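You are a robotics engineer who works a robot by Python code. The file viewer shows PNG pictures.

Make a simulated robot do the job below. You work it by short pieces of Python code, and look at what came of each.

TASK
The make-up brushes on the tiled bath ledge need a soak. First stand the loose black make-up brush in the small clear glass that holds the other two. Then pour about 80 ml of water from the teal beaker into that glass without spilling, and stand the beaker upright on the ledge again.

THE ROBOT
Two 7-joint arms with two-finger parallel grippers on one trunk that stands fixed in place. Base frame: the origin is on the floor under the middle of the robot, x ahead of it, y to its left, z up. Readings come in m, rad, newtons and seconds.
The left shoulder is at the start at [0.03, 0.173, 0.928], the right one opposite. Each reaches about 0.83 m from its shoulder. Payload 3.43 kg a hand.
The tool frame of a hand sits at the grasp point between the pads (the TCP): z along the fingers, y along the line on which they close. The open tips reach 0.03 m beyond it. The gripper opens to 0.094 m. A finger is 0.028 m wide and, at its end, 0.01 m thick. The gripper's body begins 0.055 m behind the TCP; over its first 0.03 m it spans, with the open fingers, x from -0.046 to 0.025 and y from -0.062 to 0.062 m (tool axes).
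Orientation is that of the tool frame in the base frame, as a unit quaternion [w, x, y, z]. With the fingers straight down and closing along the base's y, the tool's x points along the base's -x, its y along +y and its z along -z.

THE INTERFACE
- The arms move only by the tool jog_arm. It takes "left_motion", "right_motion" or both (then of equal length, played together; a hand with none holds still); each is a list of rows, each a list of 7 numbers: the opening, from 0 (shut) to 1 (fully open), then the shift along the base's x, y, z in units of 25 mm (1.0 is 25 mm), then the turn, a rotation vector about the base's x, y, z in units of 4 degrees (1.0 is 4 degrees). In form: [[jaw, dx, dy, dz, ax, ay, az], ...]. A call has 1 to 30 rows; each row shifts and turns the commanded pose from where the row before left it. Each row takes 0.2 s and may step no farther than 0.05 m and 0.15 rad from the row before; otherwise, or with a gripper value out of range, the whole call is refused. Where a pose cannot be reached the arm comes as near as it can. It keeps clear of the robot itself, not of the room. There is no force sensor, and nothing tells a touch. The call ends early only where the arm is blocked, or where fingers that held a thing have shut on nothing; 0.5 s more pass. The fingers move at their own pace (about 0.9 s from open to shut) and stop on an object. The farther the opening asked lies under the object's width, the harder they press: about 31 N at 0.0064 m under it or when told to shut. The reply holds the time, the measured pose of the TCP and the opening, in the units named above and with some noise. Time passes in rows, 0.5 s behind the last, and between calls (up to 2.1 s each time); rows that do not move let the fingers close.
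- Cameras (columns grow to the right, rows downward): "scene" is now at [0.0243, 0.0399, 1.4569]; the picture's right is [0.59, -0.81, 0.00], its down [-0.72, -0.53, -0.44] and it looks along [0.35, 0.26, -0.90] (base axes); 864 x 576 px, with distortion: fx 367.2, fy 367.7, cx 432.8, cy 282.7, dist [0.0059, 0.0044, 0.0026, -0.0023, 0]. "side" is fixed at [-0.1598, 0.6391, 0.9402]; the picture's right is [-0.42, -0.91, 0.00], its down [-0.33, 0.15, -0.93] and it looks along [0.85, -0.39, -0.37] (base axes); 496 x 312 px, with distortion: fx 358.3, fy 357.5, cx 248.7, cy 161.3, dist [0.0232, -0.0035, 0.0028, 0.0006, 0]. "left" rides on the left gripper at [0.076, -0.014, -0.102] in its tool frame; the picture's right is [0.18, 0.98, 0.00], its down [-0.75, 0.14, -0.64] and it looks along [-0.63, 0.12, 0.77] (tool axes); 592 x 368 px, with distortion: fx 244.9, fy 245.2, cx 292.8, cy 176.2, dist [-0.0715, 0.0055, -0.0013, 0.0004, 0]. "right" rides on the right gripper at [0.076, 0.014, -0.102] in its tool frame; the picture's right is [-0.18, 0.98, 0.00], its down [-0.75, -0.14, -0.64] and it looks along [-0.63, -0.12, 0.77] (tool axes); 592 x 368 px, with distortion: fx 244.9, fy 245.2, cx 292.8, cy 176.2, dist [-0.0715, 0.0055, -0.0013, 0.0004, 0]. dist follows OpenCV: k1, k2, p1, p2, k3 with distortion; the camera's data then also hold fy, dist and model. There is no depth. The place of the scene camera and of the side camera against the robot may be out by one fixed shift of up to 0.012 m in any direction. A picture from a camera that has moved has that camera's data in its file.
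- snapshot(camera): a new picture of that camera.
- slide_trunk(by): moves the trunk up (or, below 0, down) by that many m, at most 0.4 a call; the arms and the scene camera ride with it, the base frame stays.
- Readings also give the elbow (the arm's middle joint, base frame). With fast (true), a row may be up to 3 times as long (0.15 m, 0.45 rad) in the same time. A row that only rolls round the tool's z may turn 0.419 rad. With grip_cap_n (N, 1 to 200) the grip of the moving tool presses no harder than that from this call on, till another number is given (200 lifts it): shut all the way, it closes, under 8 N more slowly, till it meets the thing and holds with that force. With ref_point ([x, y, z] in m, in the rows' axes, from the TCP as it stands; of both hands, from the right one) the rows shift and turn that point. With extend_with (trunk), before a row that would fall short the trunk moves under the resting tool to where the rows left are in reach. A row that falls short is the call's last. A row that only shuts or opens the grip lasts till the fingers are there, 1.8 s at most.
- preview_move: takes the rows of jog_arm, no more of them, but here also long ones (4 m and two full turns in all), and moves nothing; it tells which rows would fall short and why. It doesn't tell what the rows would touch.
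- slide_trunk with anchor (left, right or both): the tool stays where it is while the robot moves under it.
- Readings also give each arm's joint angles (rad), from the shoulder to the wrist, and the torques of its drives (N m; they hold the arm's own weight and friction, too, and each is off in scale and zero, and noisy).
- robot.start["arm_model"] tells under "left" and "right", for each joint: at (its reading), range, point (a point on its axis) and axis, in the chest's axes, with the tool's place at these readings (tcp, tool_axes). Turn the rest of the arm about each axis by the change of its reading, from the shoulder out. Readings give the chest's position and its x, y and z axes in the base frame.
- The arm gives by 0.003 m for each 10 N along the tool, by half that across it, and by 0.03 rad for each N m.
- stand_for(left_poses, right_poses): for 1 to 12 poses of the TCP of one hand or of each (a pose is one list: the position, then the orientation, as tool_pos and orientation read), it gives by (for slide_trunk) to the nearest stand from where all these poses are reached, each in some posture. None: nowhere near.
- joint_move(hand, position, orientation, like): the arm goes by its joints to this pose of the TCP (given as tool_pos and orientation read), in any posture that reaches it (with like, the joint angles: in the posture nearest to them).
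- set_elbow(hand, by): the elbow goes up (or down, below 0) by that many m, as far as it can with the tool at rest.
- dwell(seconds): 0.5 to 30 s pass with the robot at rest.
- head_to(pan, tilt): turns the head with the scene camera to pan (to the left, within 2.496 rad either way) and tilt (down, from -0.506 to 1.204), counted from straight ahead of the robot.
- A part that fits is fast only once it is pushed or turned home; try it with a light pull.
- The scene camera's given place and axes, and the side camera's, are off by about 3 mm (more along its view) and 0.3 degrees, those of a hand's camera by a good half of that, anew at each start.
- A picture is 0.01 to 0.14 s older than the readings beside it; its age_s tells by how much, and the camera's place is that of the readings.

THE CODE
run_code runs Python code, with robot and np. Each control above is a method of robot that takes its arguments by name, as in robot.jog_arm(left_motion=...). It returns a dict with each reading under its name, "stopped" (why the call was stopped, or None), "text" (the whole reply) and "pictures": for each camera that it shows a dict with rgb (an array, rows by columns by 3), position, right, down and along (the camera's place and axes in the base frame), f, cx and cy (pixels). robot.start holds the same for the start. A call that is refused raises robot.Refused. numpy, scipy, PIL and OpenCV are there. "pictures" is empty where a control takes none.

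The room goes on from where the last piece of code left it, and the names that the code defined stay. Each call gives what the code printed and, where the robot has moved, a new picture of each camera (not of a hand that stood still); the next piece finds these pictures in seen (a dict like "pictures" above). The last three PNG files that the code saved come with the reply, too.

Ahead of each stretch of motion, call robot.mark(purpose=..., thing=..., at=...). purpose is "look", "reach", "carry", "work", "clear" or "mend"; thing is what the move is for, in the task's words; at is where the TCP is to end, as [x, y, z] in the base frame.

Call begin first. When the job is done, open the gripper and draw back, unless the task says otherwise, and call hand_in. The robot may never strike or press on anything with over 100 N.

Request:
begin()

```text
The code runs in /workdir/runs/start0.
time: 0.0
left_tool_pos: [0.3212, 0.3973, 0.8649]
left_orientation: [0.0, 0.0, 1.0, 0.0]
left_opening: 0.0942
left_joint angles: [0.379, 0.056, -0.129, 2.005, -0.372, 0.941, -0.307]
left_joint torques: [-2.04, -8.41, 2.71, -4.36, 0.01, 0.02, -0.01]
left_elbow: [0.0793, 0.3071, 1.2237]
right_tool_pos: [0.4279, 0.0302, 0.8443]
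right_orientation: [0.0, 0.0, 1.0, 0.0]
right_opening: 0.0939
right_joint angles: [-0.689, 0.677, -0.223, 1.696, -0.202, 0.962, 0.635]
right_joint torques: [-4.42, -10.58, 1.65, -8.21, 0.11, -0.13, 0.05]
right_elbow: [0.2119, -0.1241, 1.1915]
trunk travel left (down, up): [-0.044, 0.366]
chest position: [-0.0, -0.0002, 0.9265]
chest axes: [[1.0, -0.0002, 0.0], [0.0002, 1.0, 0.0], [0.0, 0.0, 1.0]]
head pan, tilt: [0.634, 1.115]
at 0 s; pictures: scene, right, left, side
```

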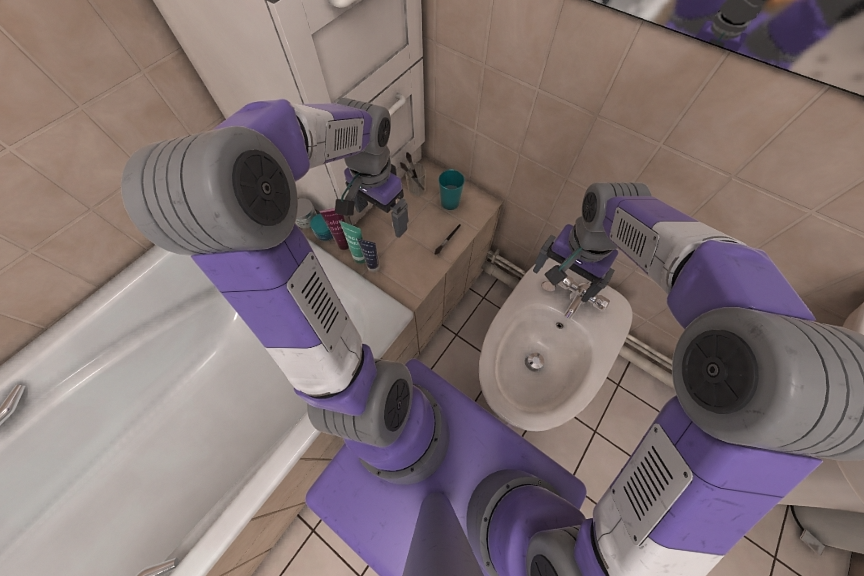

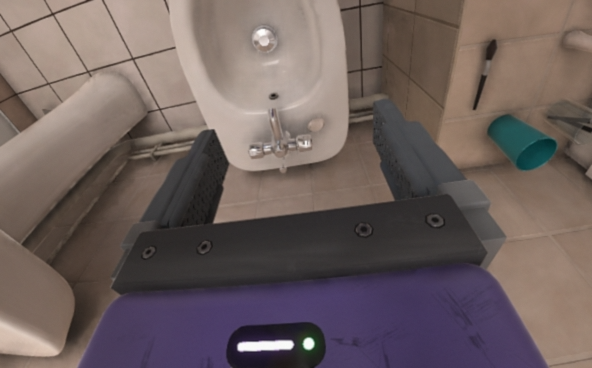

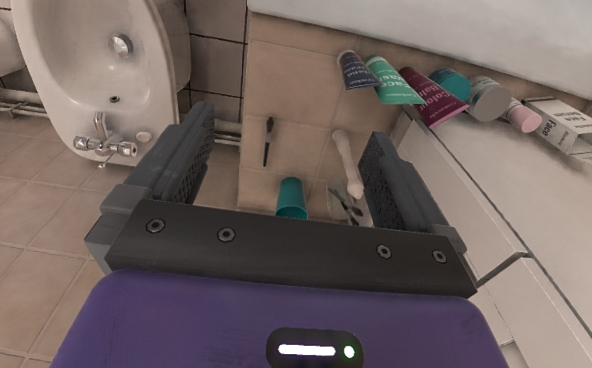

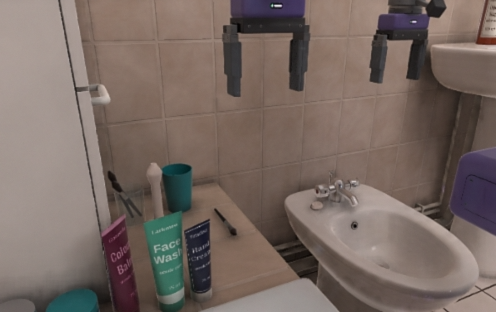

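```python
import cv2, json
from PIL import Image
S=robot.start
print(S.keys())
for k,v in S.items():
    if k not in('pictures','text'): print(k,v)
for n,p in S['pictures'].items():
    print(n,{k:v for k,v in p.items() if k!='rgb'})
def crop(p,x0,y0,x1,y1,s,name,grid=True):
    im=p['rgb'] if isinstance(p,dict) else p
    c=cv2.resize(np.ascontiguousarray(im[y0:y1,x0:x1]),None,fx=s,fy=s,interpolation=cv2.INTER_CUBIC)
    if grid:
        st=10 if (x1-x0)<=200 else 20
        for x in range((x0+st-1)//st*st,x1,st):
            X=int((x-x0+.5)*s); cv2.line(c,(X,0),(X,8),(255,255,0),1); cv2.putText(c,str(x),(X-10,20),0,0.35,(255,255,0),1)
        for y in range((y0+st-1)//st*st,y1,st):
            Y=int((y-y0+.5)*s); cv2.line(c,(0,Y),(8,Y),(255,255,0),1); cv2.putText(c,str(y),(10,Y+4),0,0.35,(255,255,0),1)
    Image.fromarray(c).save(name); return c
P0=S['pictures']
crop(P0['scene'],370,130,520,280,7,'a.png');crop(P0['side'],90,140,260,270,7,'b.png');crop(P0['right'],450,20,592,190,6,'c.png');
```

```text
dict_keys(['stopped', 'text', 'time', 'left_tool_pos', 'left_orientation', 'left_opening', 'left_joint angles', 'left_joint torques', 'left_elbow', 'right_tool_pos', 'right_orientation', 'right_opening', 'right_joint angles', 'right_joint torques', 'right_elbow', 'trunk travel left (down, up)', 'chest position', 'chest axes', 'head pan, tilt', 'pictures', 'arm_model'])
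stopped None
time 0.0
left_tool_pos [0.3212, 0.3973, 0.8649]
left_orientation [0.0, 0.0, 1.0, 0.0]
left_opening 0.0942
left_joint angles [0.379, 0.056, -0.129, 2.005, -0.372, 0.941, -0.307]
left_joint torques [-2.04, -8.41, 2.71, -4.36, 0.01, 0.02, -0.01]
left_elbow [0.0793, 0.3071, 1.2237]
right_tool_pos [0.4279, 0.0302, 0.8443]
right_orientation [0.0, 0.0, 1.0, 0.0]
right_opening 0.0939
right_joint angles [-0.689, 0.677, -0.223, 1.696, -0.202, 0.962, 0.635]
right_joint torques [-4.42, -10.58, 1.65, -8.21, 0.11, -0.13, 0.05]
right_elbow [0.2119, -0.1241, 1.1915]
trunk travel left (down, up) [-0.044, 0.366]
chest position [-0.0, -0.0002, 0.9265]
chest axes [[1.0, -0.0002, 0.0], [0.0002, 1.0, 0.0], [0.0, 0.0, 1.0]]
head pan, tilt [0.634, 1.115]
arm_model {'left': {'at': [0.37909, 0.05515, -0.12846, 2.00469, -0.37158, 0.94038, -0.30753], 'range': [[-2.25147, 2.25147], [-1.46608, 2.05949], [-2.56563, 2.56563], [0.03491, 2.56563], [-2.86234, 2.86234], [-2.00713, 2.00713], [-3.00197, 3.00197]], 'point': [[0.03, 0.1192, -0.1485], [0.03, 0.1734, 0.0], [0.035, 0.2084, 0.09], [0.0775, 0.3055, 0.2924], [0.1655, 0.347, 0.263], [0.3214, 0.3966, 0.1438], [0.3214, 0.3966, 0.0738]], 'axis': [[0.0, 0.3429, 0.9394], [-0.3701, 0.8727, -0.3186], [-0.0513, -0.3616, -0.931], [-0.4859, 0.8234, -0.2931], [-0.7701, -0.2448, 0.589], [-0.3027, 0.9531, 0.0004], [-0.0004, -0.0005, 1.0]], 'slides': [False, False, False, False, False, False, False], 'tcp': [0.3214, 0.3967, -0.0612], 'tool_axes': [[-1.0, 0.0001, -0.0004], [0.0001, 1.0, 0.0005], [0.0004, 0.0005, -1.0]]}, 'right': {'at': [-0.68923, 0.67701, -0.22305, 1.69733, -0.20316, 0.96115, 0.63443], 'range': [[-2.25147, 2.25147], [-1.46608, 2.05949], [-2.56563, 2.56563], [0.03491, 2.56563], [-2.86234, 2.86234], [-2.00713, 2.00713], [-3.00197, 3.00197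]], 'point': [[0.03, -0.1192, -0.1485], [0.03, -0.1734, 0.0], [0.0768, -0.1631, 0.084], [0.2117, -0.1211, 0.2636], [0.2949, -0.0688, 0.2375], [0.4285, 0.0295, 0.1217], [0.4285, 0.0295, 0.0517]], 'axis': [[0.0, 0.3429, -0.9394], [-0.636, 0.7249, 0.2646], [0.4835, 0.107, 0.8688], [-0.4872, 0.8575, 0.1655], [0.6605, 0.4858, -0.5726], [-0.5925, 0.8056, 0.0001], [0.0, 0.0001, -1.0]], 'slides': [False, False, False, False, False, False, False], 'tcp': [0.4285, 0.0295, -0.0833], 'tool_axes': [[-1.0, 0.0003, 0.0], [0.0003, 1.0, 0.0001], [0.0, 0.0001, -1.0]]}}
scene {'position': array([0.0243, 0.0399, 1.4569]), 'right': array([ 0.5922, -0.8058,  0.    ]), 'down': array([-0.7234, -0.5316, -0.4406]), 'along': array([ 0.355 ,  0.2609, -0.8977]), 'f': 367.2, 'cx': 432.8, 'cy': 282.7, 'fy': 367.7, 'dist': array([ 0.0059,  0.0044,  0.0026, -0.0023,  0.    ]), 'model': 'radial', 'age_s': 0.048}
right {'position': array([0.3513, 0.0434, 0.9479]), 'right': array([ 1.846e-01,  9.828e-01, -1.000e-04]), 'down': array([ 0.7532, -0.1414,  0.6424]), 'along': array([ 0.6314, -0.1187, -0.7664]), 'f': 244.9, 'cx': 292.8, 'cy': 176.2, 'fy': 245.2, 'dist': array([-0.0715,  0.0055, -0.0013,  0.0004,  0.    ]), 'model': 'radial', 'age_s': 0.037}
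left {'position': array([0.244 , 0.3811, 0.9694]), 'right': array([-1.830e-01,  9.832e-01, -2.000e-04]), 'down': array([0.753 , 0.1403, 0.6429]), 'along': array([ 0.6321,  0.1174, -0.766 ]), 'f': 244.9, 'cx': 292.8, 'cy': 176.2, 'fy': 245.2, 'dist': array([-0.0715,  0.0055, -0.0013,  0.0004,  0.    ]), 'model': 'radial', 'age_s': 0.023}
side {'position': array([-0.1598,  0.6391,  0.9402]), 'right': array([-0.4162, -0.9093,  0.    ]), 'down': array([-0.3348,  0.1533, -0.9297]), 'along': array([ 0.8454, -0.387 , -0.3682]), 'f': 358.3, 'cx': 248.7, 'cy': 161.3, 'fy': 357.5, 'dist': array([ 0.0232, -0.0035,  0.0028,  0.0006,  0.    ]), 'model': 'radial', 'age_s': 0.047}
at 0 s; pictures: a.png, b.png, c.png
```

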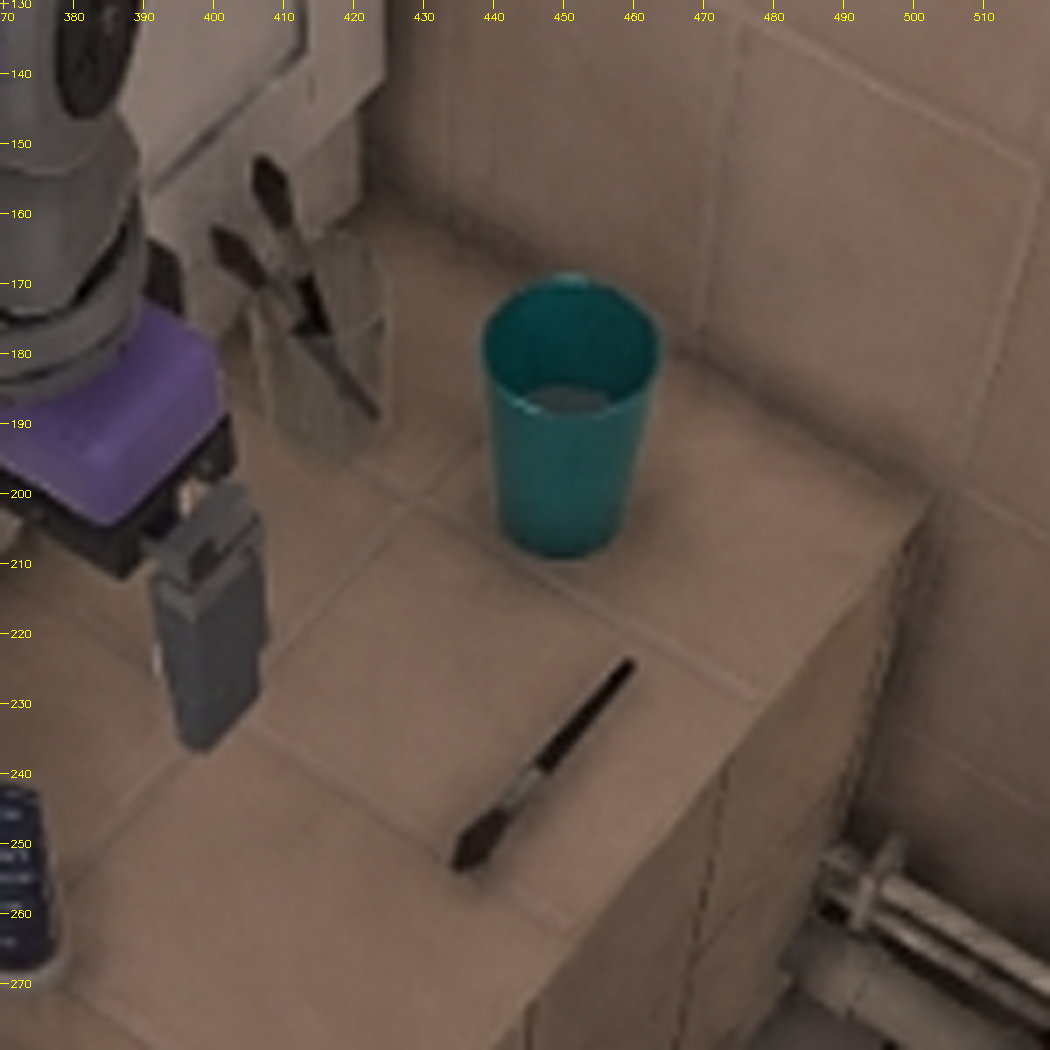

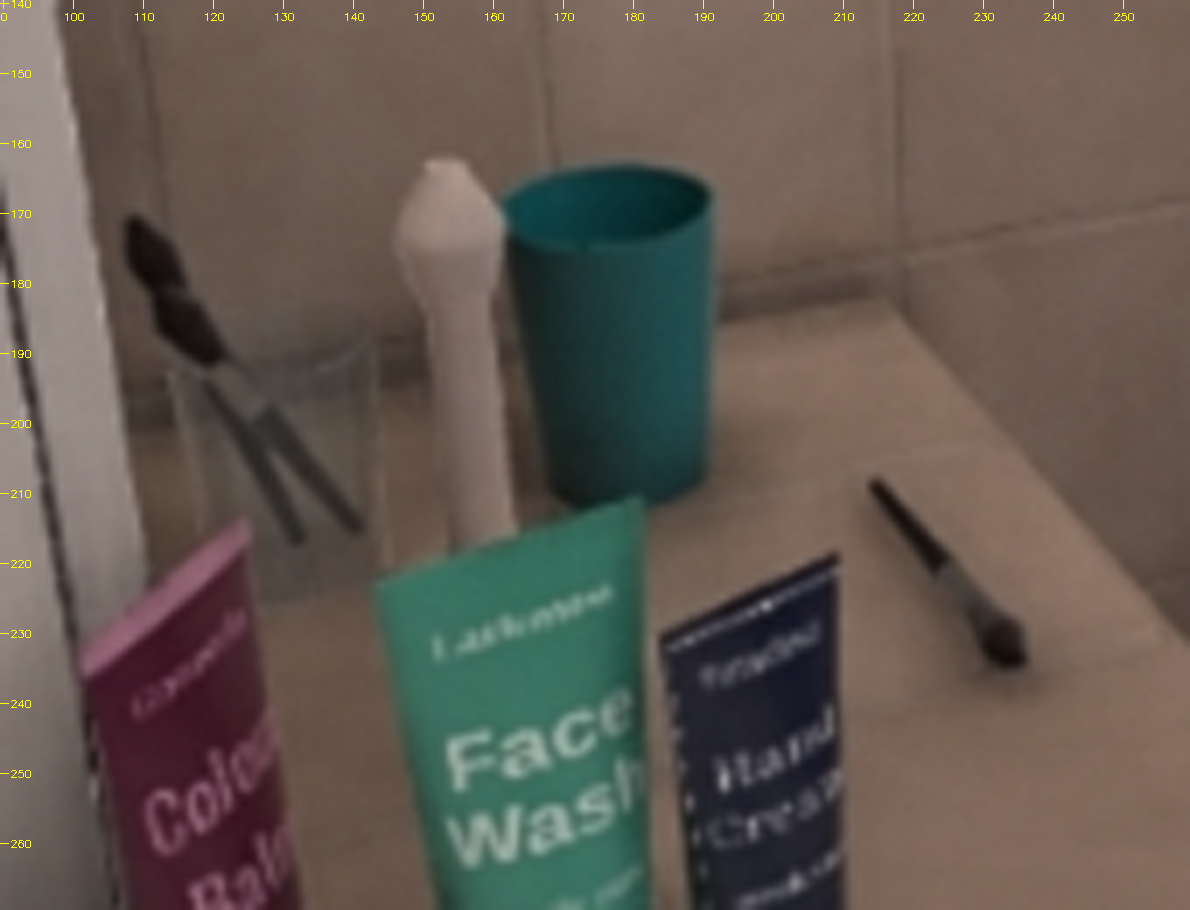

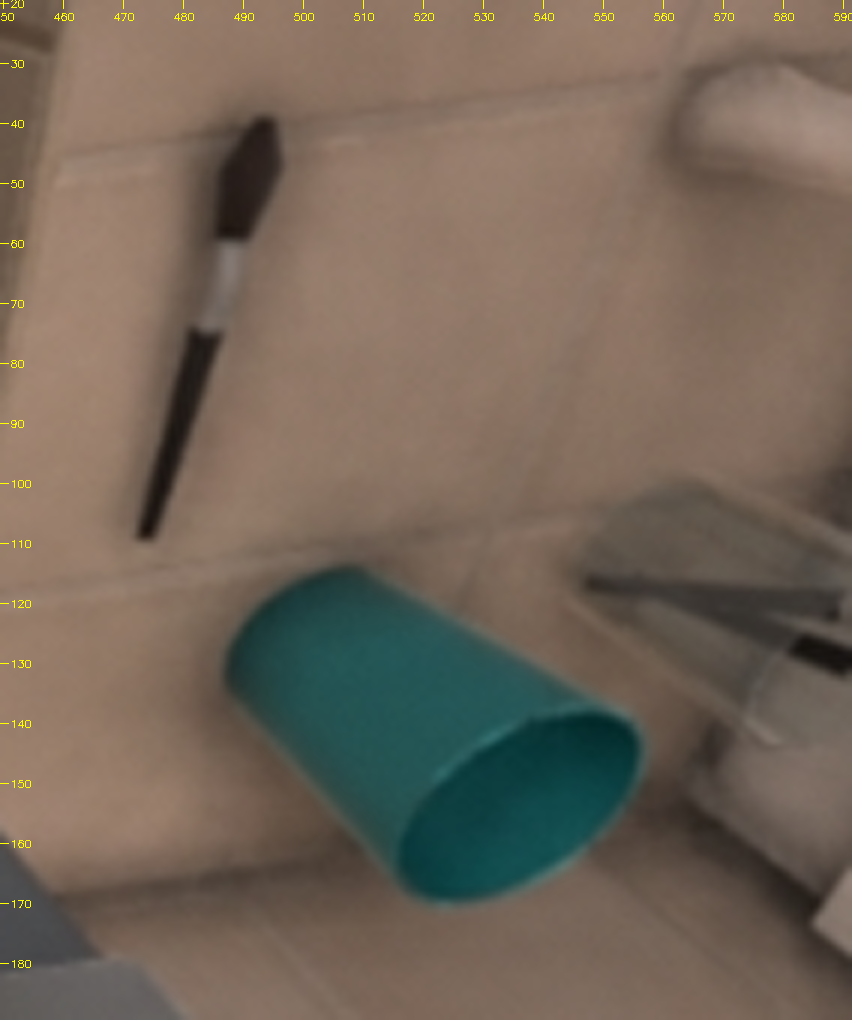

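```python
def avg(cam,n=8):
    ps=[robot.snapshot(camera=cam)['pictures'][cam] for _ in range(n)]
    p=dict(ps[-1]); p['rgb']=np.clip(np.mean([q['rgb'].astype(float) for q in ps],0)+.5,0,255).astype(np.uint8)
    p['flt']=np.mean([q['rgb'].astype(float) for q in ps],0)
    for k in('position','right','down','along'): p[k]=np.mean([q[k] for q in ps],0)
    return p
A0={c:avg(c) for c in('scene','side','left','right')}
print(robot.snapshot(camera='left')['text'])
def bright(p,g=1.7):
    im=p['flt'] if 'flt' in p else p['rgb'].astype(float)
    return np.clip(im*g,0,255).astype(np.uint8)
crop(bright(A0['left'],1.4),230,100,400,240,7,'a.png');crop(bright(A0['left'],1.2),220,0,592,368,3,'b.png');crop(bright(A0['scene'],1.3),270,0,530,330,4,'c.png');
```

```text
taken
at 0 s; pictures: a.png, b.png, c.png
```

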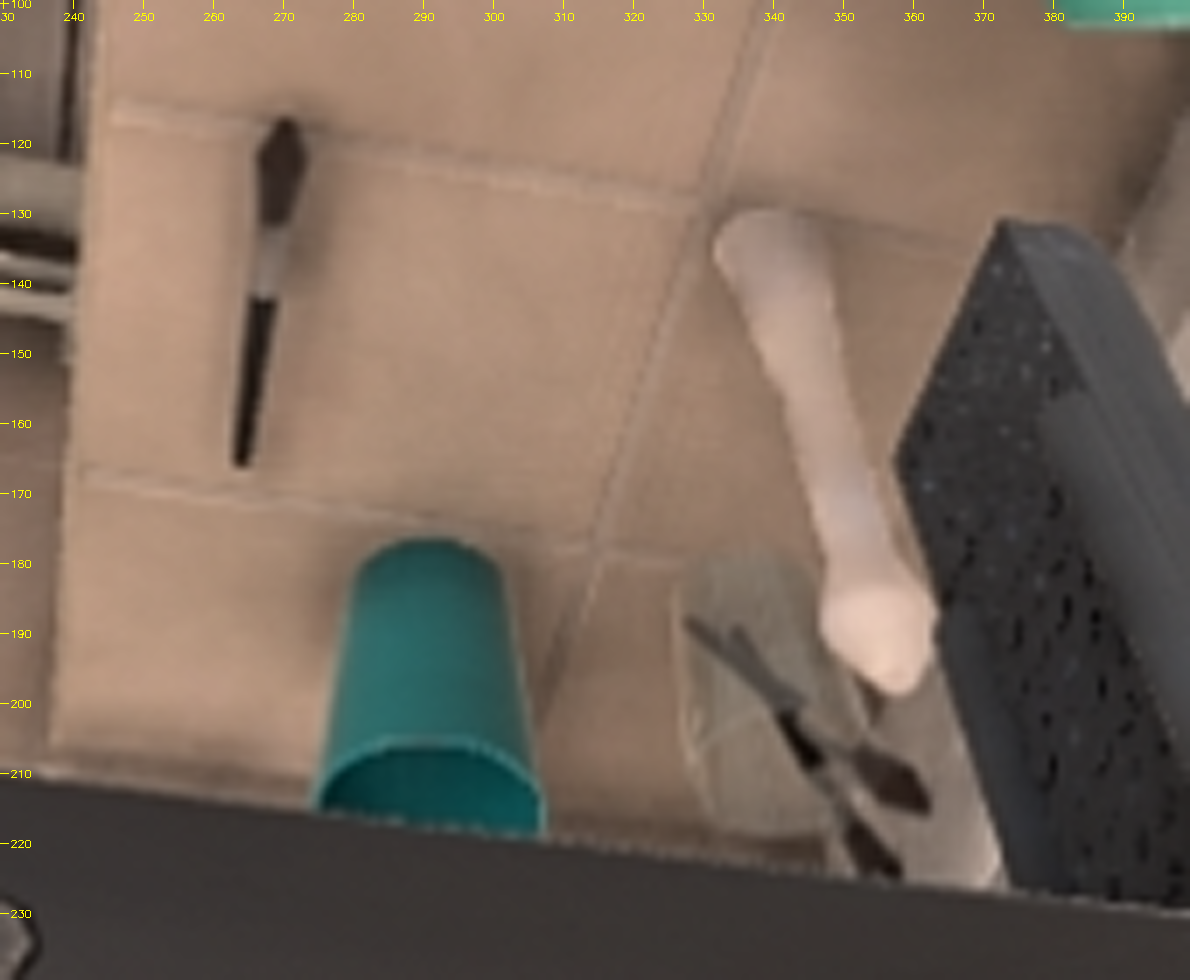

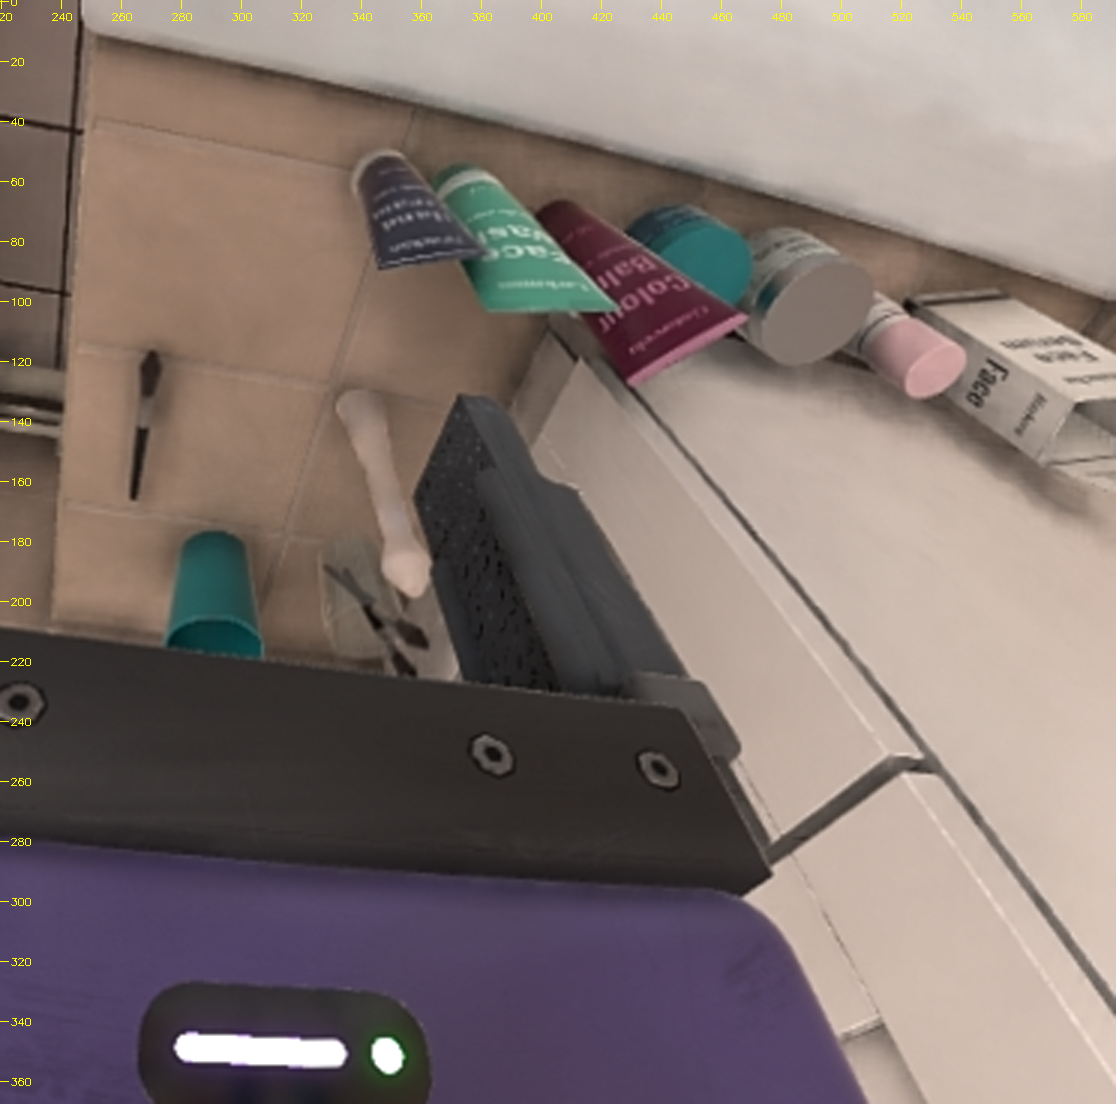

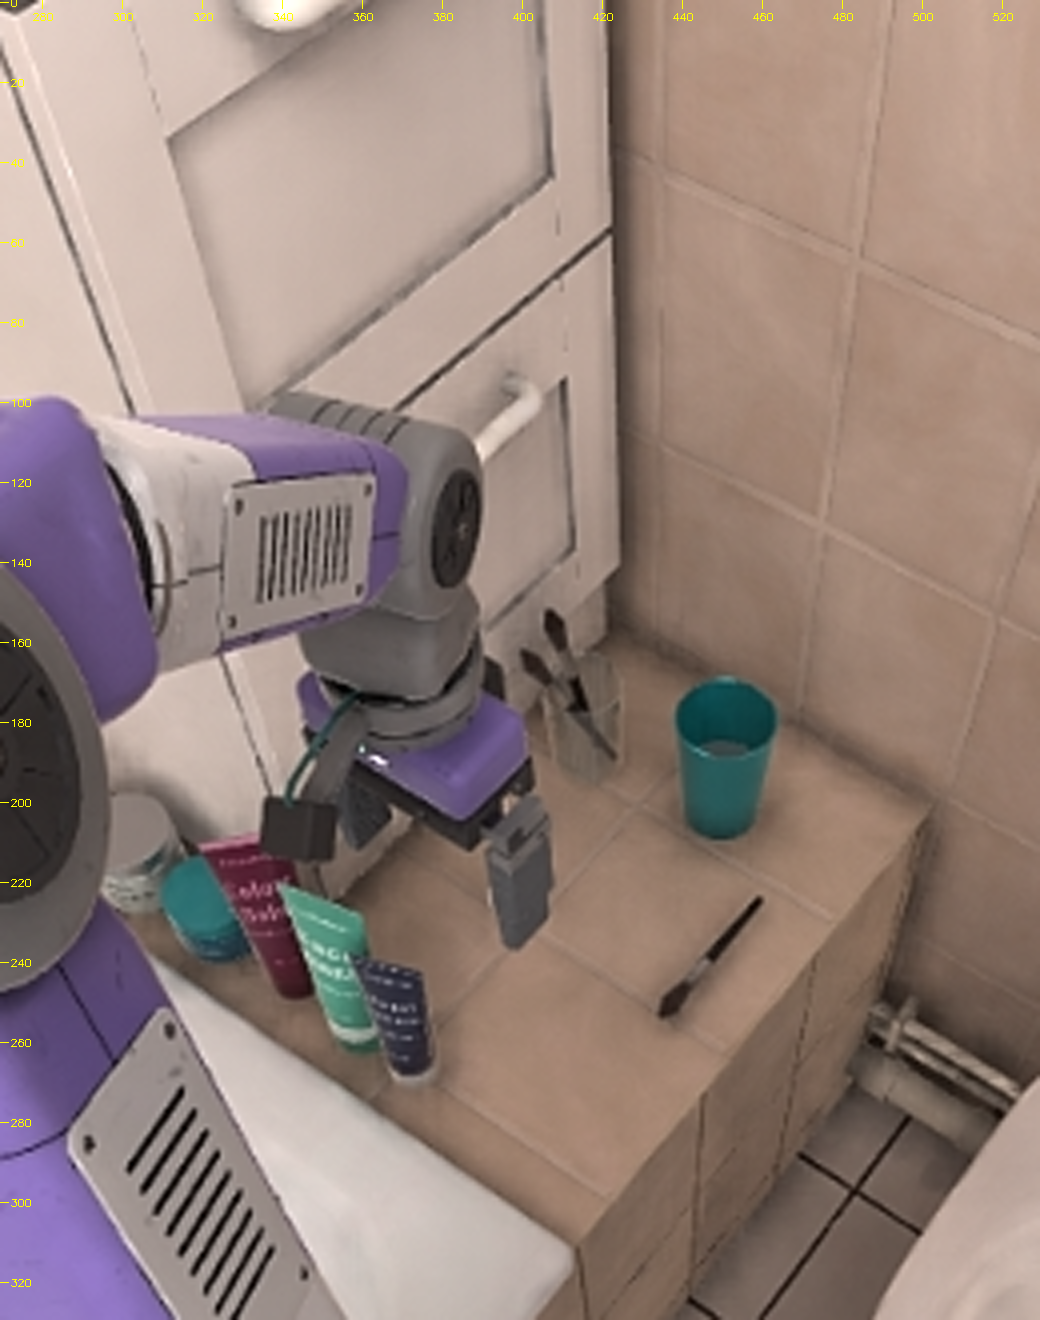

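```python
from scipy.optimize import least_squares
from scipy.spatial.transform import Rotation as Rot
np.set_printoptions(precision=4,suppress=True,linewidth=160)
def Km(p): return np.array([[p['f'],0,p['cx']],[0,p['fy'],p['cy']],[0,0,1.]])
def Rm(p): return np.array([p['right'],p['down'],p['along']])
def ray(p,uv):
    xy=cv2.undistortPointsIter(np.array([[uv]],float),Km(p),np.array(p['dist'],float),None,None,(3,50,1e-9))[0,0] if hasattr(cv2,'undistortPointsIter') else cv2.undistortPoints(np.array([[uv]],float),Km(p),np.array(p['dist'],float))[0,0]
    d=Rm(p).T@np.array([xy[0],xy[1],1]); return d/np.linalg.norm(d)
def proj(p,X):
    X=np.atleast_2d(X); c=(X-p['position'])@Rm(p).T
    x=c[:,0]/c[:,2];y=c[:,1]/c[:,2];r2=x*x+y*y;k1,k2,p1,p2,k3=p['dist']
    f=1+k1*r2+k2*r2**2+k3*r2**3
    xd=x*f+2*p1*x*y+p2*(r2+2*x*x); yd=y*f+p1*(r2+2*y*y)+2*p2*x*y
    return np.stack([p['f']*xd+p['cx'],p['fy']*yd+p['cy']],1)
def tri(obs):
    A=np.zeros((3,3));b=np.zeros(3)
    for p,uv in obs:
        d=ray(p,uv);M=np.eye(3)-np.outer(d,d);A+=M;b+=M@p['position']
    X=np.linalg.solve(A,b)
    r=least_squares(lambda X:np.concatenate([proj(p,X)[0]-uv for p,uv in obs]),X)
    return r.x,r.fun
def onz(p,uv,z):
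    d=ray(p,uv);return p['position']+d*(z-p['position'][2])/d[2]
pts={
'handle_end':dict(scene=(459.6,224),side=(214.3,208.2),right=(473.6,109.3),left=(264,166)),
'ferr_lo':dict(scene=(446.8,239.2),side=(224.2,220.6),right=(483.6,74.6),left=(267.2,142.2)),
'ferr_hi':dict(scene=(441,245.5),side=(229.5,227),right=(488,59.3),left=(268.6,131.7)),
'br_tip':dict(scene=(434.6,253.6),side=(234.6,234.3),right=(493.8,39.2),left=(270.4,116.5)),
'beak_top':dict(scene=(451,178.7),side=(176.2,168.8),right=(536,154)),
'tile_x1':dict(scene=(429,200.5),right=(531.5,108),left=(314.5,177.3)),
'tile_x2':dict(right=(560.5,33),left=(330.5,128.5)),
'corner':dict(scene=(503,201),side=(215,183),left=(236.5,206.5)),
'b1tip':dict(scene=(406.6,152),side=(108.5,170.5)),
'b2tip':dict(scene=(400.2,162.3),side=(112.5,181),left=(361.7,215)),
'b2end':dict(scene=(423.2,189),side=(140.8,215.2),right=(547,116.5),left=(327.6,188.2)),
'b1end':dict(side=(132.2,217),left=(334.3,189.2)),
'white_top':dict(side=(152.8,162.8),left=(358,196.5)),
}
for k,o in pts.items():
    X,r=tri([(A0[c],np.array(uv)) for c,uv in o.items()]);print(k,X,r.round(1))
```

```text
handle_end [0.627 0.378 0.482] [-0.5  0.6 -0.1  0.   0.1  0.4 -0.3  0.1]
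ferr_lo [0.5536 0.3777 0.4847] [-0.8  0.6  0.1  0.1  0.2  0.8 -0.2 -0.1]
ferr_hi [0.5241 0.3775 0.4851] [-0.5  0.7 -0.6 -0.6 -0.1  0.4 -0.2 -0.6]
br_tip [0.4884 0.3777 0.4857] [-0.9  0.5 -0.  -0.4 -0.4 -0.   0.1  0.4]
beak_top [0.6826 0.4572 0.5872] [-0.8  1.1 -0.3 -0.3 -0.1  0.7]
tile_x1 [0.6461 0.5144 0.4775] [-0.5  1.  -0.1  0.1  0.1  0.9]
tile_x2 [0.4957 0.5145 0.4771] [ 0.1  0.2 -0.  -0.2]
corner [0.8005 0.3152 0.4706] [ 0.5  0.4 -0.3 -0.6  0.4 -0.4]
b1tip [0.6722 0.6158 0.6146] [ 0.1  0.3 -0.2 -0.2]
b2tip [0.6327 0.6123 0.6033] [-0.3  0.9 -0.3 -0.  -0.2  0.6]
b2end [0.671  0.5571 0.4825] [-0.5  0.8 -0.1 -0.2 -0.1  0.3  0.2  0.2]
b1end [0.6737 0.5772 0.4797] [0.2 0.2 0.2 0.2]
white_top [0.5049 0.5395 0.6815] [-0.1 -0.  -0.  -0.1]
at 0 s; pictures: none, as the robot has not moved
```

```python
def stretch(p,x0,y0,x1,y1,s,name,lo=1,hi=99.5):
    im=p['flt'] if 'flt' in p else p['rgb'].astype(float)
    sub=im[y0:y1,x0:x1]; a,b=np.percentile(sub,lo),np.percentile(sub,hi)
    return crop(np.clip((im-a)/(b-a)*255,0,255).astype(np.uint8),x0,y0,x1,y1,s,name)
stretch(A0['scene'],395,145,470,215,14,'a.png');stretch(A0['side'],100,155,200,235,12,'b.png');stretch(A0['side'],0,0,250,312,4,'c.png');
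```

```text
at 0 s; pictures: a.png, b.png, c.png
```

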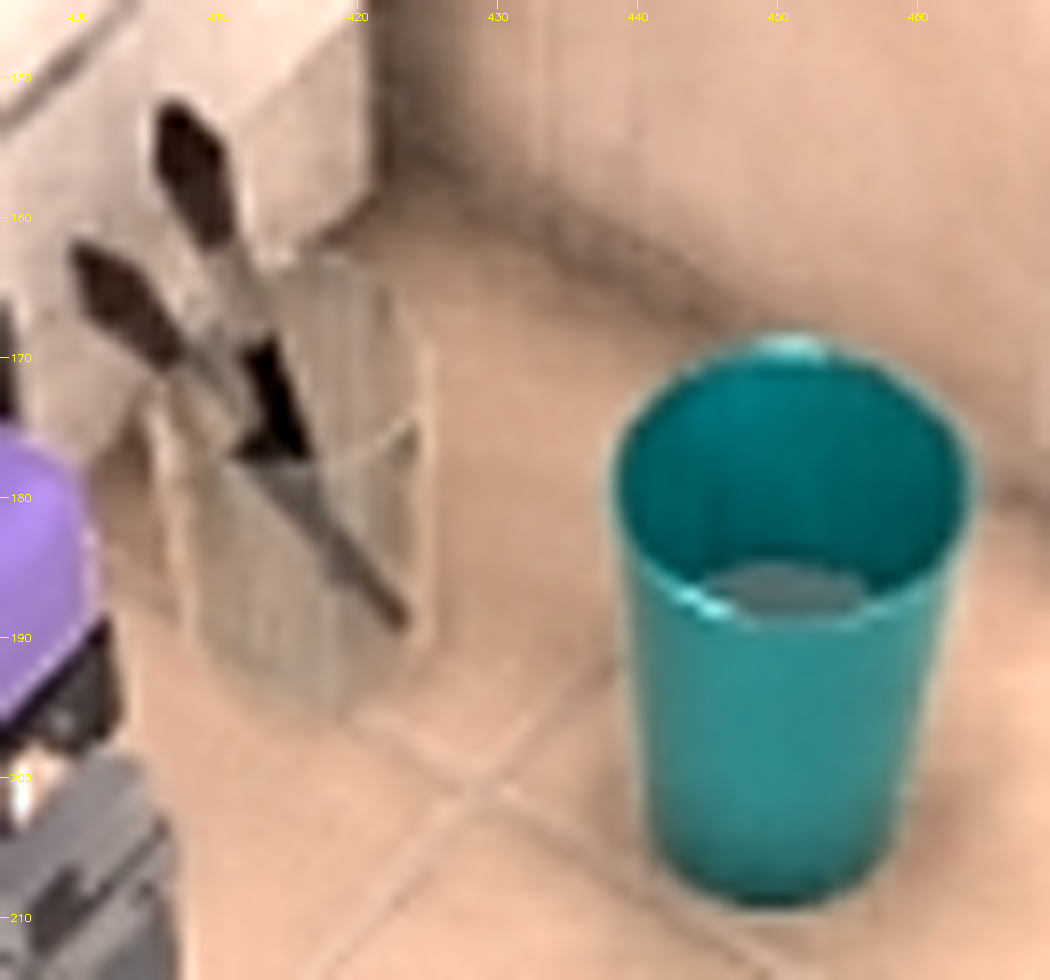

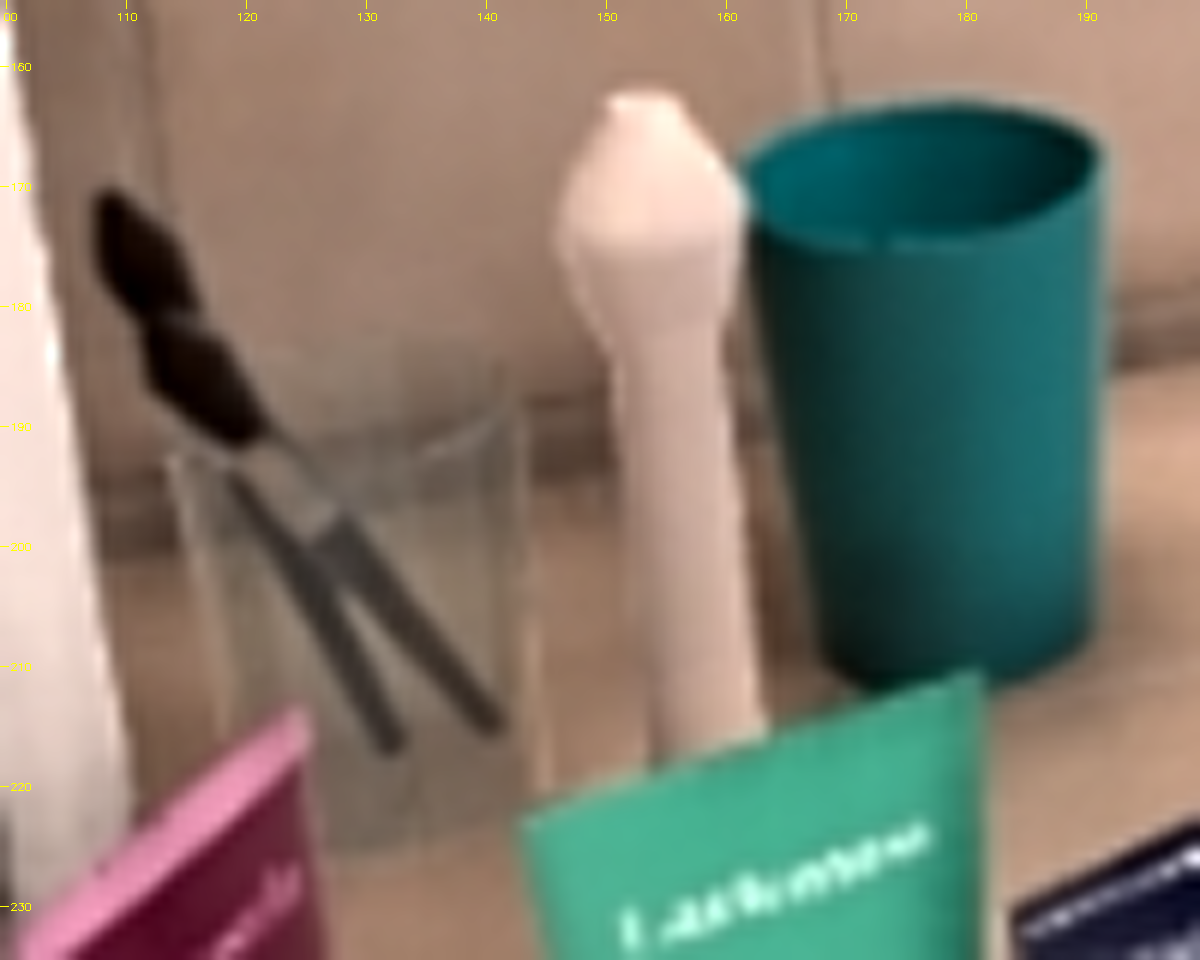

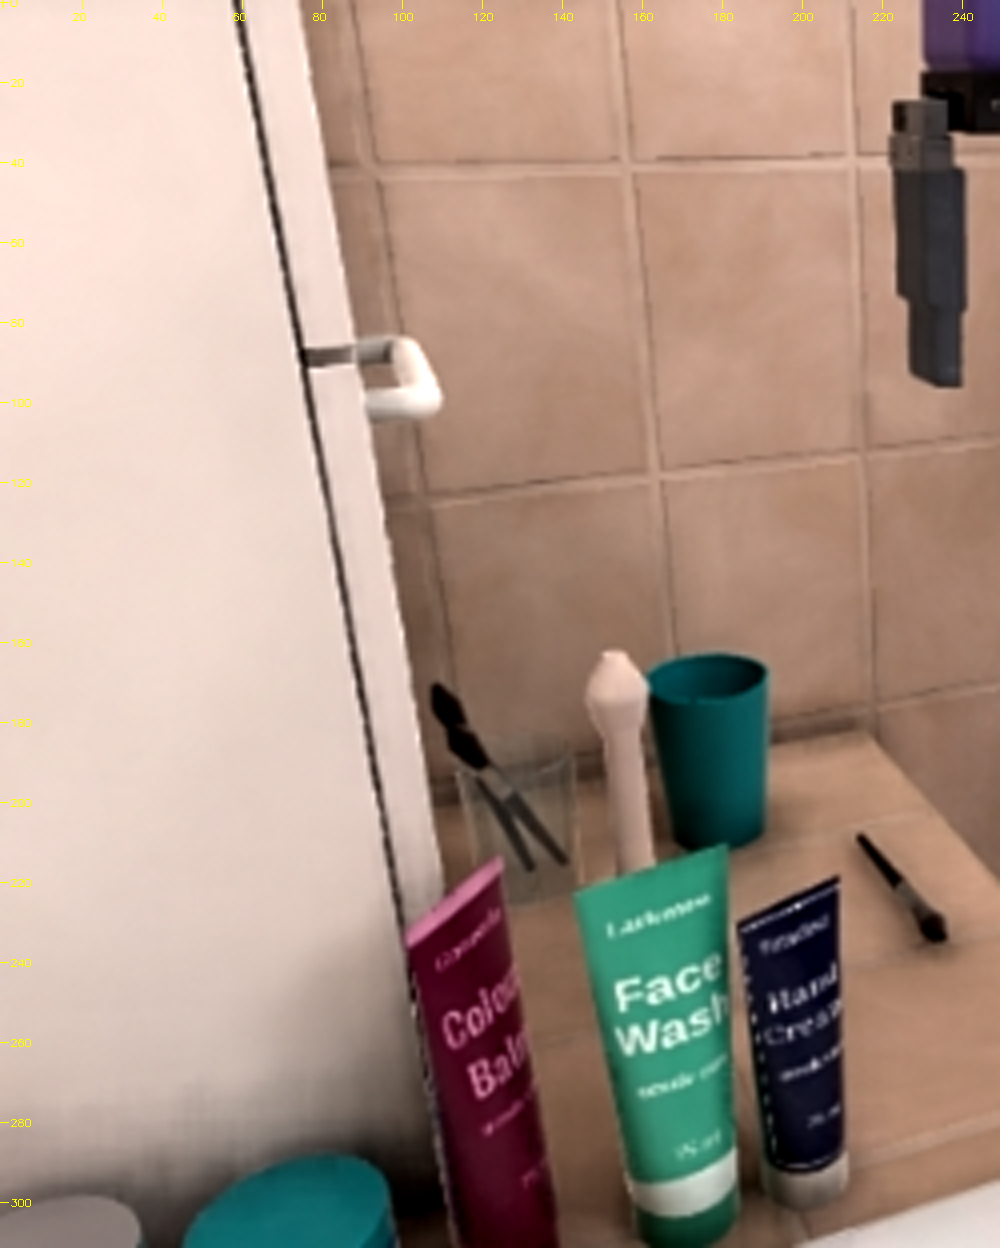

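```python
# refine camera offsets with small bundle adjustment
cams=['scene','side','left','right']
def adj(p,v):
    q=dict(p);R=Rot.from_rotvec(v[3:]).as_matrix()
    q['position']=p['position']+v[:3]
    for k in('right','down','along'): q[k]=R@p[k]
    return q
names=[k for k in pts if k!='corner']
X0=np.array([tri([(A0[c],np.array(uv)) for c,uv in pts[k].items()])[0] for k in names])
sig={'scene':[.007]*3+[.005]*3,'side':[.007]*3+[.005]*3,'left':[.0017]*3+[.003]*3,'right':[.0017]*3+[.003]*3}
def res(v):
    C={c:adj(A0[c],v[6*i:6*i+6]) for i,c in enumerate(cams)};X=v[24:].reshape(-1,3);r=[]
    for k,x in zip(names,X):
        for c,uv in pts[k].items(): r+=list((proj(C[c],x)[0]-uv)/0.35)
    for i,c in enumerate(cams): r+=list(v[6*i:6*i+6]/sig[c])
    return r
sol=least_squares(res,np.r_[np.zeros(24),X0.ravel()])
OFF={c:sol.x[6*i:6*i+6] for i,c in enumerate(cams)};print(OFF)
C0={c:adj(A0[c],OFF[c]) for c in cams}
for k,x in zip(names,sol.x[24:].reshape(-1,3)):print(k,x)
def circ(c,r,n=72):
    t=np.linspace(0,2*np.pi,n);return np.array(c)+np.stack([r*np.cos(t),r*np.sin(t),0*t],1)
def over(p,curves,x0,y0,x1,y1,s,name=None,col=(255,0,0)):
    c=stretch(p,x0,y0,x1,y1,s,'/tmp/t.png').copy()
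    for cu in curves:
        uv=(proj(p,cu)-[x0,y0]+.5)*s
        cv2.polylines(c,[(uv*16).astype(np.int32)],False,col,1,cv2.LINE_AA,4)
    if name: Image.fromarray(c).save(name)
    return c
ZL=.476
cur=[circ([.6826,.4572,.587],.038),circ([.6826,.4572,ZL],.029),circ([.666,.579,.558],.034),circ([.666,.579,ZL],.028)]
over(C0['scene'],cur,395,145,470,215,12,'a.png');over(C0['side'],cur,100,155,200,235,10,'b.png')
a=over(C0['left'],cur,265,150,375,240,7);b=over(C0['right'],cur,482,90,592,180,7);Image.fromarray(np.hstack([a,b])).save('c.png')
```

```text
{'scene': array([-0.0006,  0.0025, -0.003 , -0.001 ,  0.001 , -0.0001]), 'side': array([ 0.0015,  0.0017,  0.0001, -0.0005,  0.0022, -0.0001]), 'left': array([-0.0008, -0.0001,  0.0003,  0.0016, -0.0005, -0.0004]), 'right': array([ 0.0007, -0.0002, -0.0002, -0.0012, -0.0005,  0.0001])}
handle_end [0.6282 0.3787 0.4795]
ferr_lo [0.5547 0.3785 0.4822]
ferr_hi [0.5252 0.3783 0.4827]
br_tip [0.4894 0.3785 0.4833]
beak_top [0.6837 0.4582 0.5849]
tile_x1 [0.6476 0.5158 0.4745]
tile_x2 [0.4973 0.5162 0.474 ]
b1tip [0.6694 0.6169 0.6136]
b2tip [0.632  0.6134 0.6023]
b2end [0.6724 0.5583 0.48  ]
b1end [0.6756 0.5786 0.4775]
white_top [0.5062 0.541  0.6801]
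at 0 s; pictures: b.png, t.png, c.png
```

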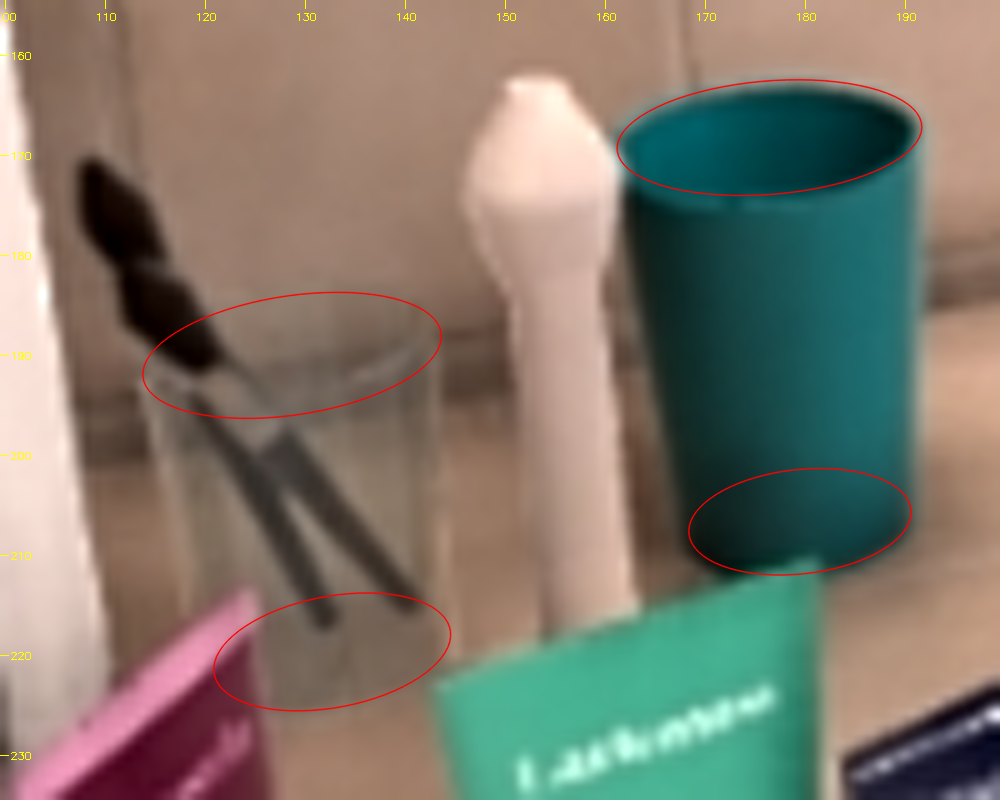

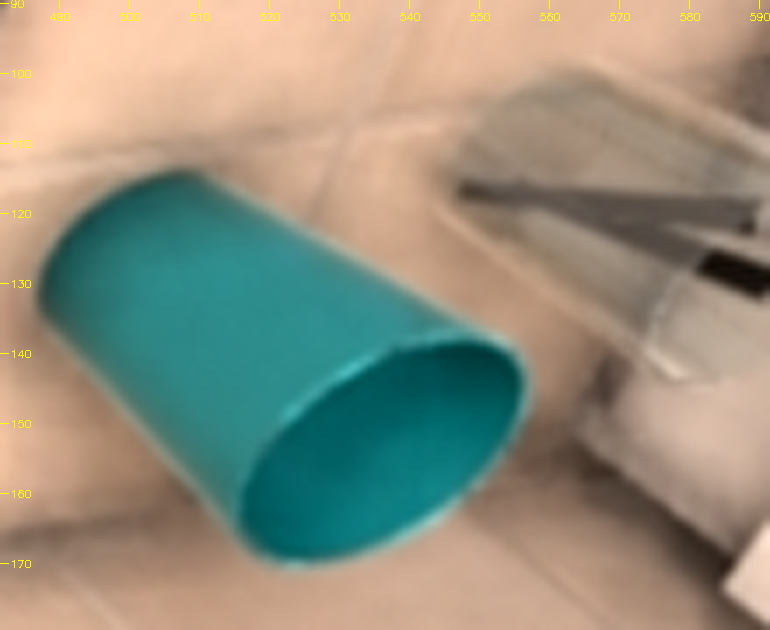

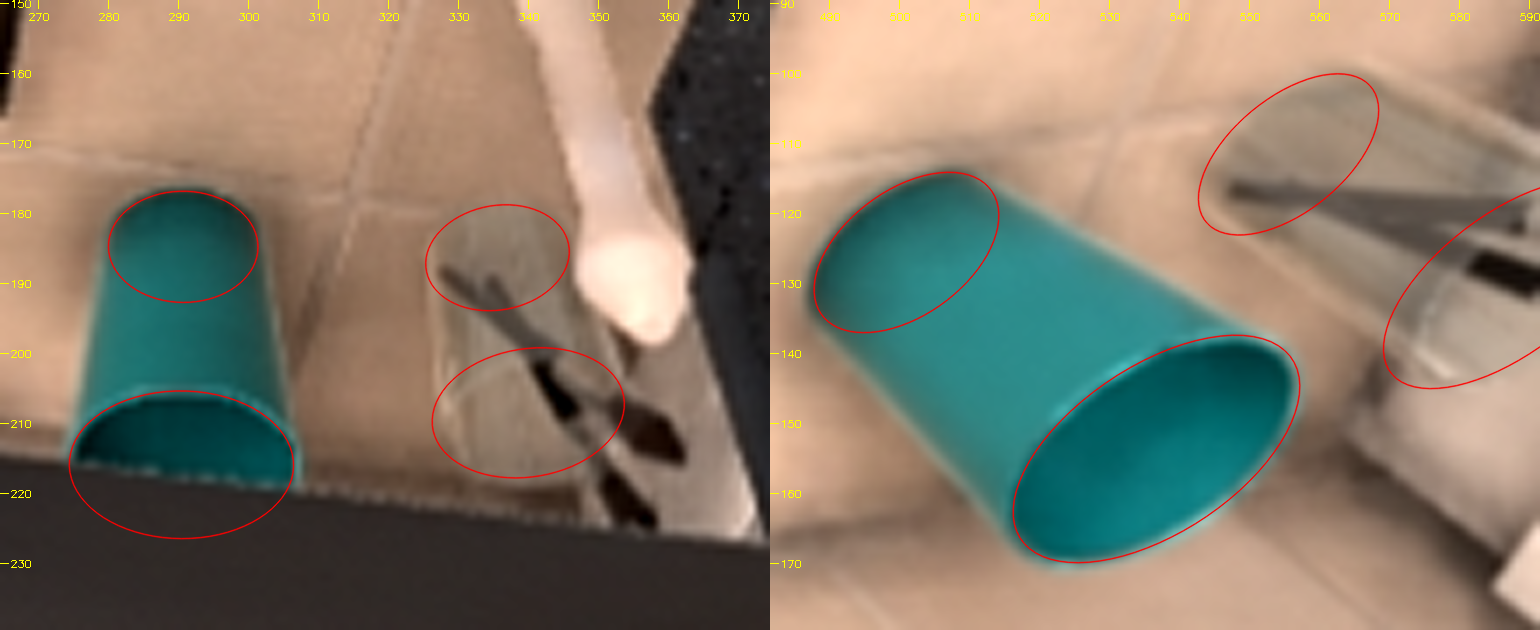

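```python
def stretch(p,x0,y0,x1,y1,s,name=None,lo=1,hi=99.5):
    im=p['flt'] if 'flt' in p else p['rgb'].astype(float)
    sub=im[y0:y1,x0:x1]; a,b=np.percentile(sub,lo),np.percentile(sub,hi)
    return crop(np.clip((im-a)/(b-a)*255,0,255).astype(np.uint8),x0,y0,x1,y1,s,name or '/tmp/t.jpg')
ZL=.475
sc,sd,lf,rt=[C0[c] for c in cams]
print('ledge corner',onz(sc,(503,201),ZL),onz(sd,(215,183),ZL),onz(lf,(236.5,207),ZL))
print('wall base',onz(sc,(466,180),ZL),onz(sc,(424,157),ZL),onz(rt,(470,168),ZL),onz(lf,(320,218),ZL))
print('ledge edge',onz(sc,(450,266),ZL),onz(sc,(415,311),ZL),onz(lf,(248,10),ZL),onz(lf,(241,140),ZL))
print('cab foot',onz(sc,(421,159),ZL),onz(sc,(351,225),ZL),onz(lf,(404,110),ZL))
def onplane(p,uv,ax,val):
    d=ray(p,uv);return p['position']+d*(val-p['position'][ax])/d[ax]
print('handle far',tri([(sc,np.array((402,100))),(sd,np.array((101,86.5)))]))
print('drawer gap near corner',tri([(lf,np.array((517,253))),(sd,np.array((88,88)))]))
print('drawer low near corner',onplane(lf,(412,119),2,.52),onplane(lf,(412,119),2,.54))
for y in(.63,.64,.65): print('cab far',y,onplane(sc,(424,141),1,y),onplane(sc,(422,57),1,y))
print('handle near',[onplane(sd,(106,99),2,z) for z in(.77,.78,.79)])
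print('tubes',tri([(lf,np.array((346,88.5))),(sd,np.array((209,219))),(sc,np.array((375,242.5)))]),tri([(lf,np.array((381,103))),(sd,np.array((181,210.7))),(sc,np.array((360,228.5)))]),tri([(lf,np.array((429,127))),(sd,np.array((124.5,213.5)))]))
# water level: far edge in scene
for z in np.arange(.515,.56,.005):
    r=.029+(.0375-.029)*(z-ZL)/.11-.002
    print(round(z,3),proj(sc,circ([.683,.458,z],r))[:,1].min())
print(proj(sc,circ([.683,.458,.585],.0375))[:,1].min(),proj(sc,circ([.683,.458,.585],.0375))[:,1].max())
stretch(sc,200,0,864,420,2,'a.png');stretch(sd,200,0,496,120,5,'b.png');stretch(sc,520,170,680,320,7,'c.png');
```

```text
ledge corner [0.7927 0.3163 0.475 ] [0.784  0.3215 0.475 ] [0.7996 0.315  0.475 ]
wall base [0.7944 0.4663 0.475 ] [0.7932 0.6461 0.475 ] [0.7986 0.4175 0.475 ] [0.8026 0.571  0.475 ]
ledge edge [0.4859 0.317  0.475 ] [0.307  0.3134 0.475 ] [0.2998 0.3137 0.475 ] [0.5648 0.3171 0.475 ]
cab foot [0.7793 0.649  0.475 ] [0.4203 0.6594 0.475 ] [0.4224 0.6622 0.475 ]
handle far (array([0.6567, 0.6063, 0.8077]), array([-0.1965, -0.341 ,  0.2337,  0.2198]))
drawer gap near corner (array([0.4014, 0.6345, 0.848 ]), array([0.1597, 0.3175, 0.2171, 0.4981]))
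drawer low near corner [0.421  0.6621 0.52  ] [0.4131 0.6496 0.54  ]
cab far 0.63 [0.7753 0.63   0.57  ] [0.7772 0.63   0.8489]
cab far 0.64 [0.788  0.64   0.5549] [0.79   0.64   0.8386]
cab far 0.65 [0.8008 0.65   0.5399] [0.8028 0.65   0.8283]
handle near [array([0.7148, 0.5978, 0.77  ]), array([0.6636, 0.6003, 0.78  ]), array([0.6123, 0.6028, 0.79  ])]
tubes (array([0.3555, 0.4799, 0.6209]), array([-0.4072,  0.2109, -0.0128,  0.0786, -0.8088,  0.043 ])) (array([0.3565, 0.5265, 0.6477]), array([-0.4168, -0.148 , -0.0142,  0.0754, -0.5915, -0.5859])) (array([0.3758, 0.6115, 0.6526]), array([0.2081, 0.2739, 0.2826, 0.2329]))
0.515 186.83691234495205
0.52 185.70927300019937
0.525 184.57345701593619
0.53 183.4293745312279
0.535 182.27693434965295
0.54 181.11604391399587
0.545 179.94660928034892
0.55 178.76853509160622
0.555 177.58172455033286
0.56 176.38607939099148
169.7800345334232 188.7544150023999
at 0 s; pictures: a.png, b.png, c.png
```

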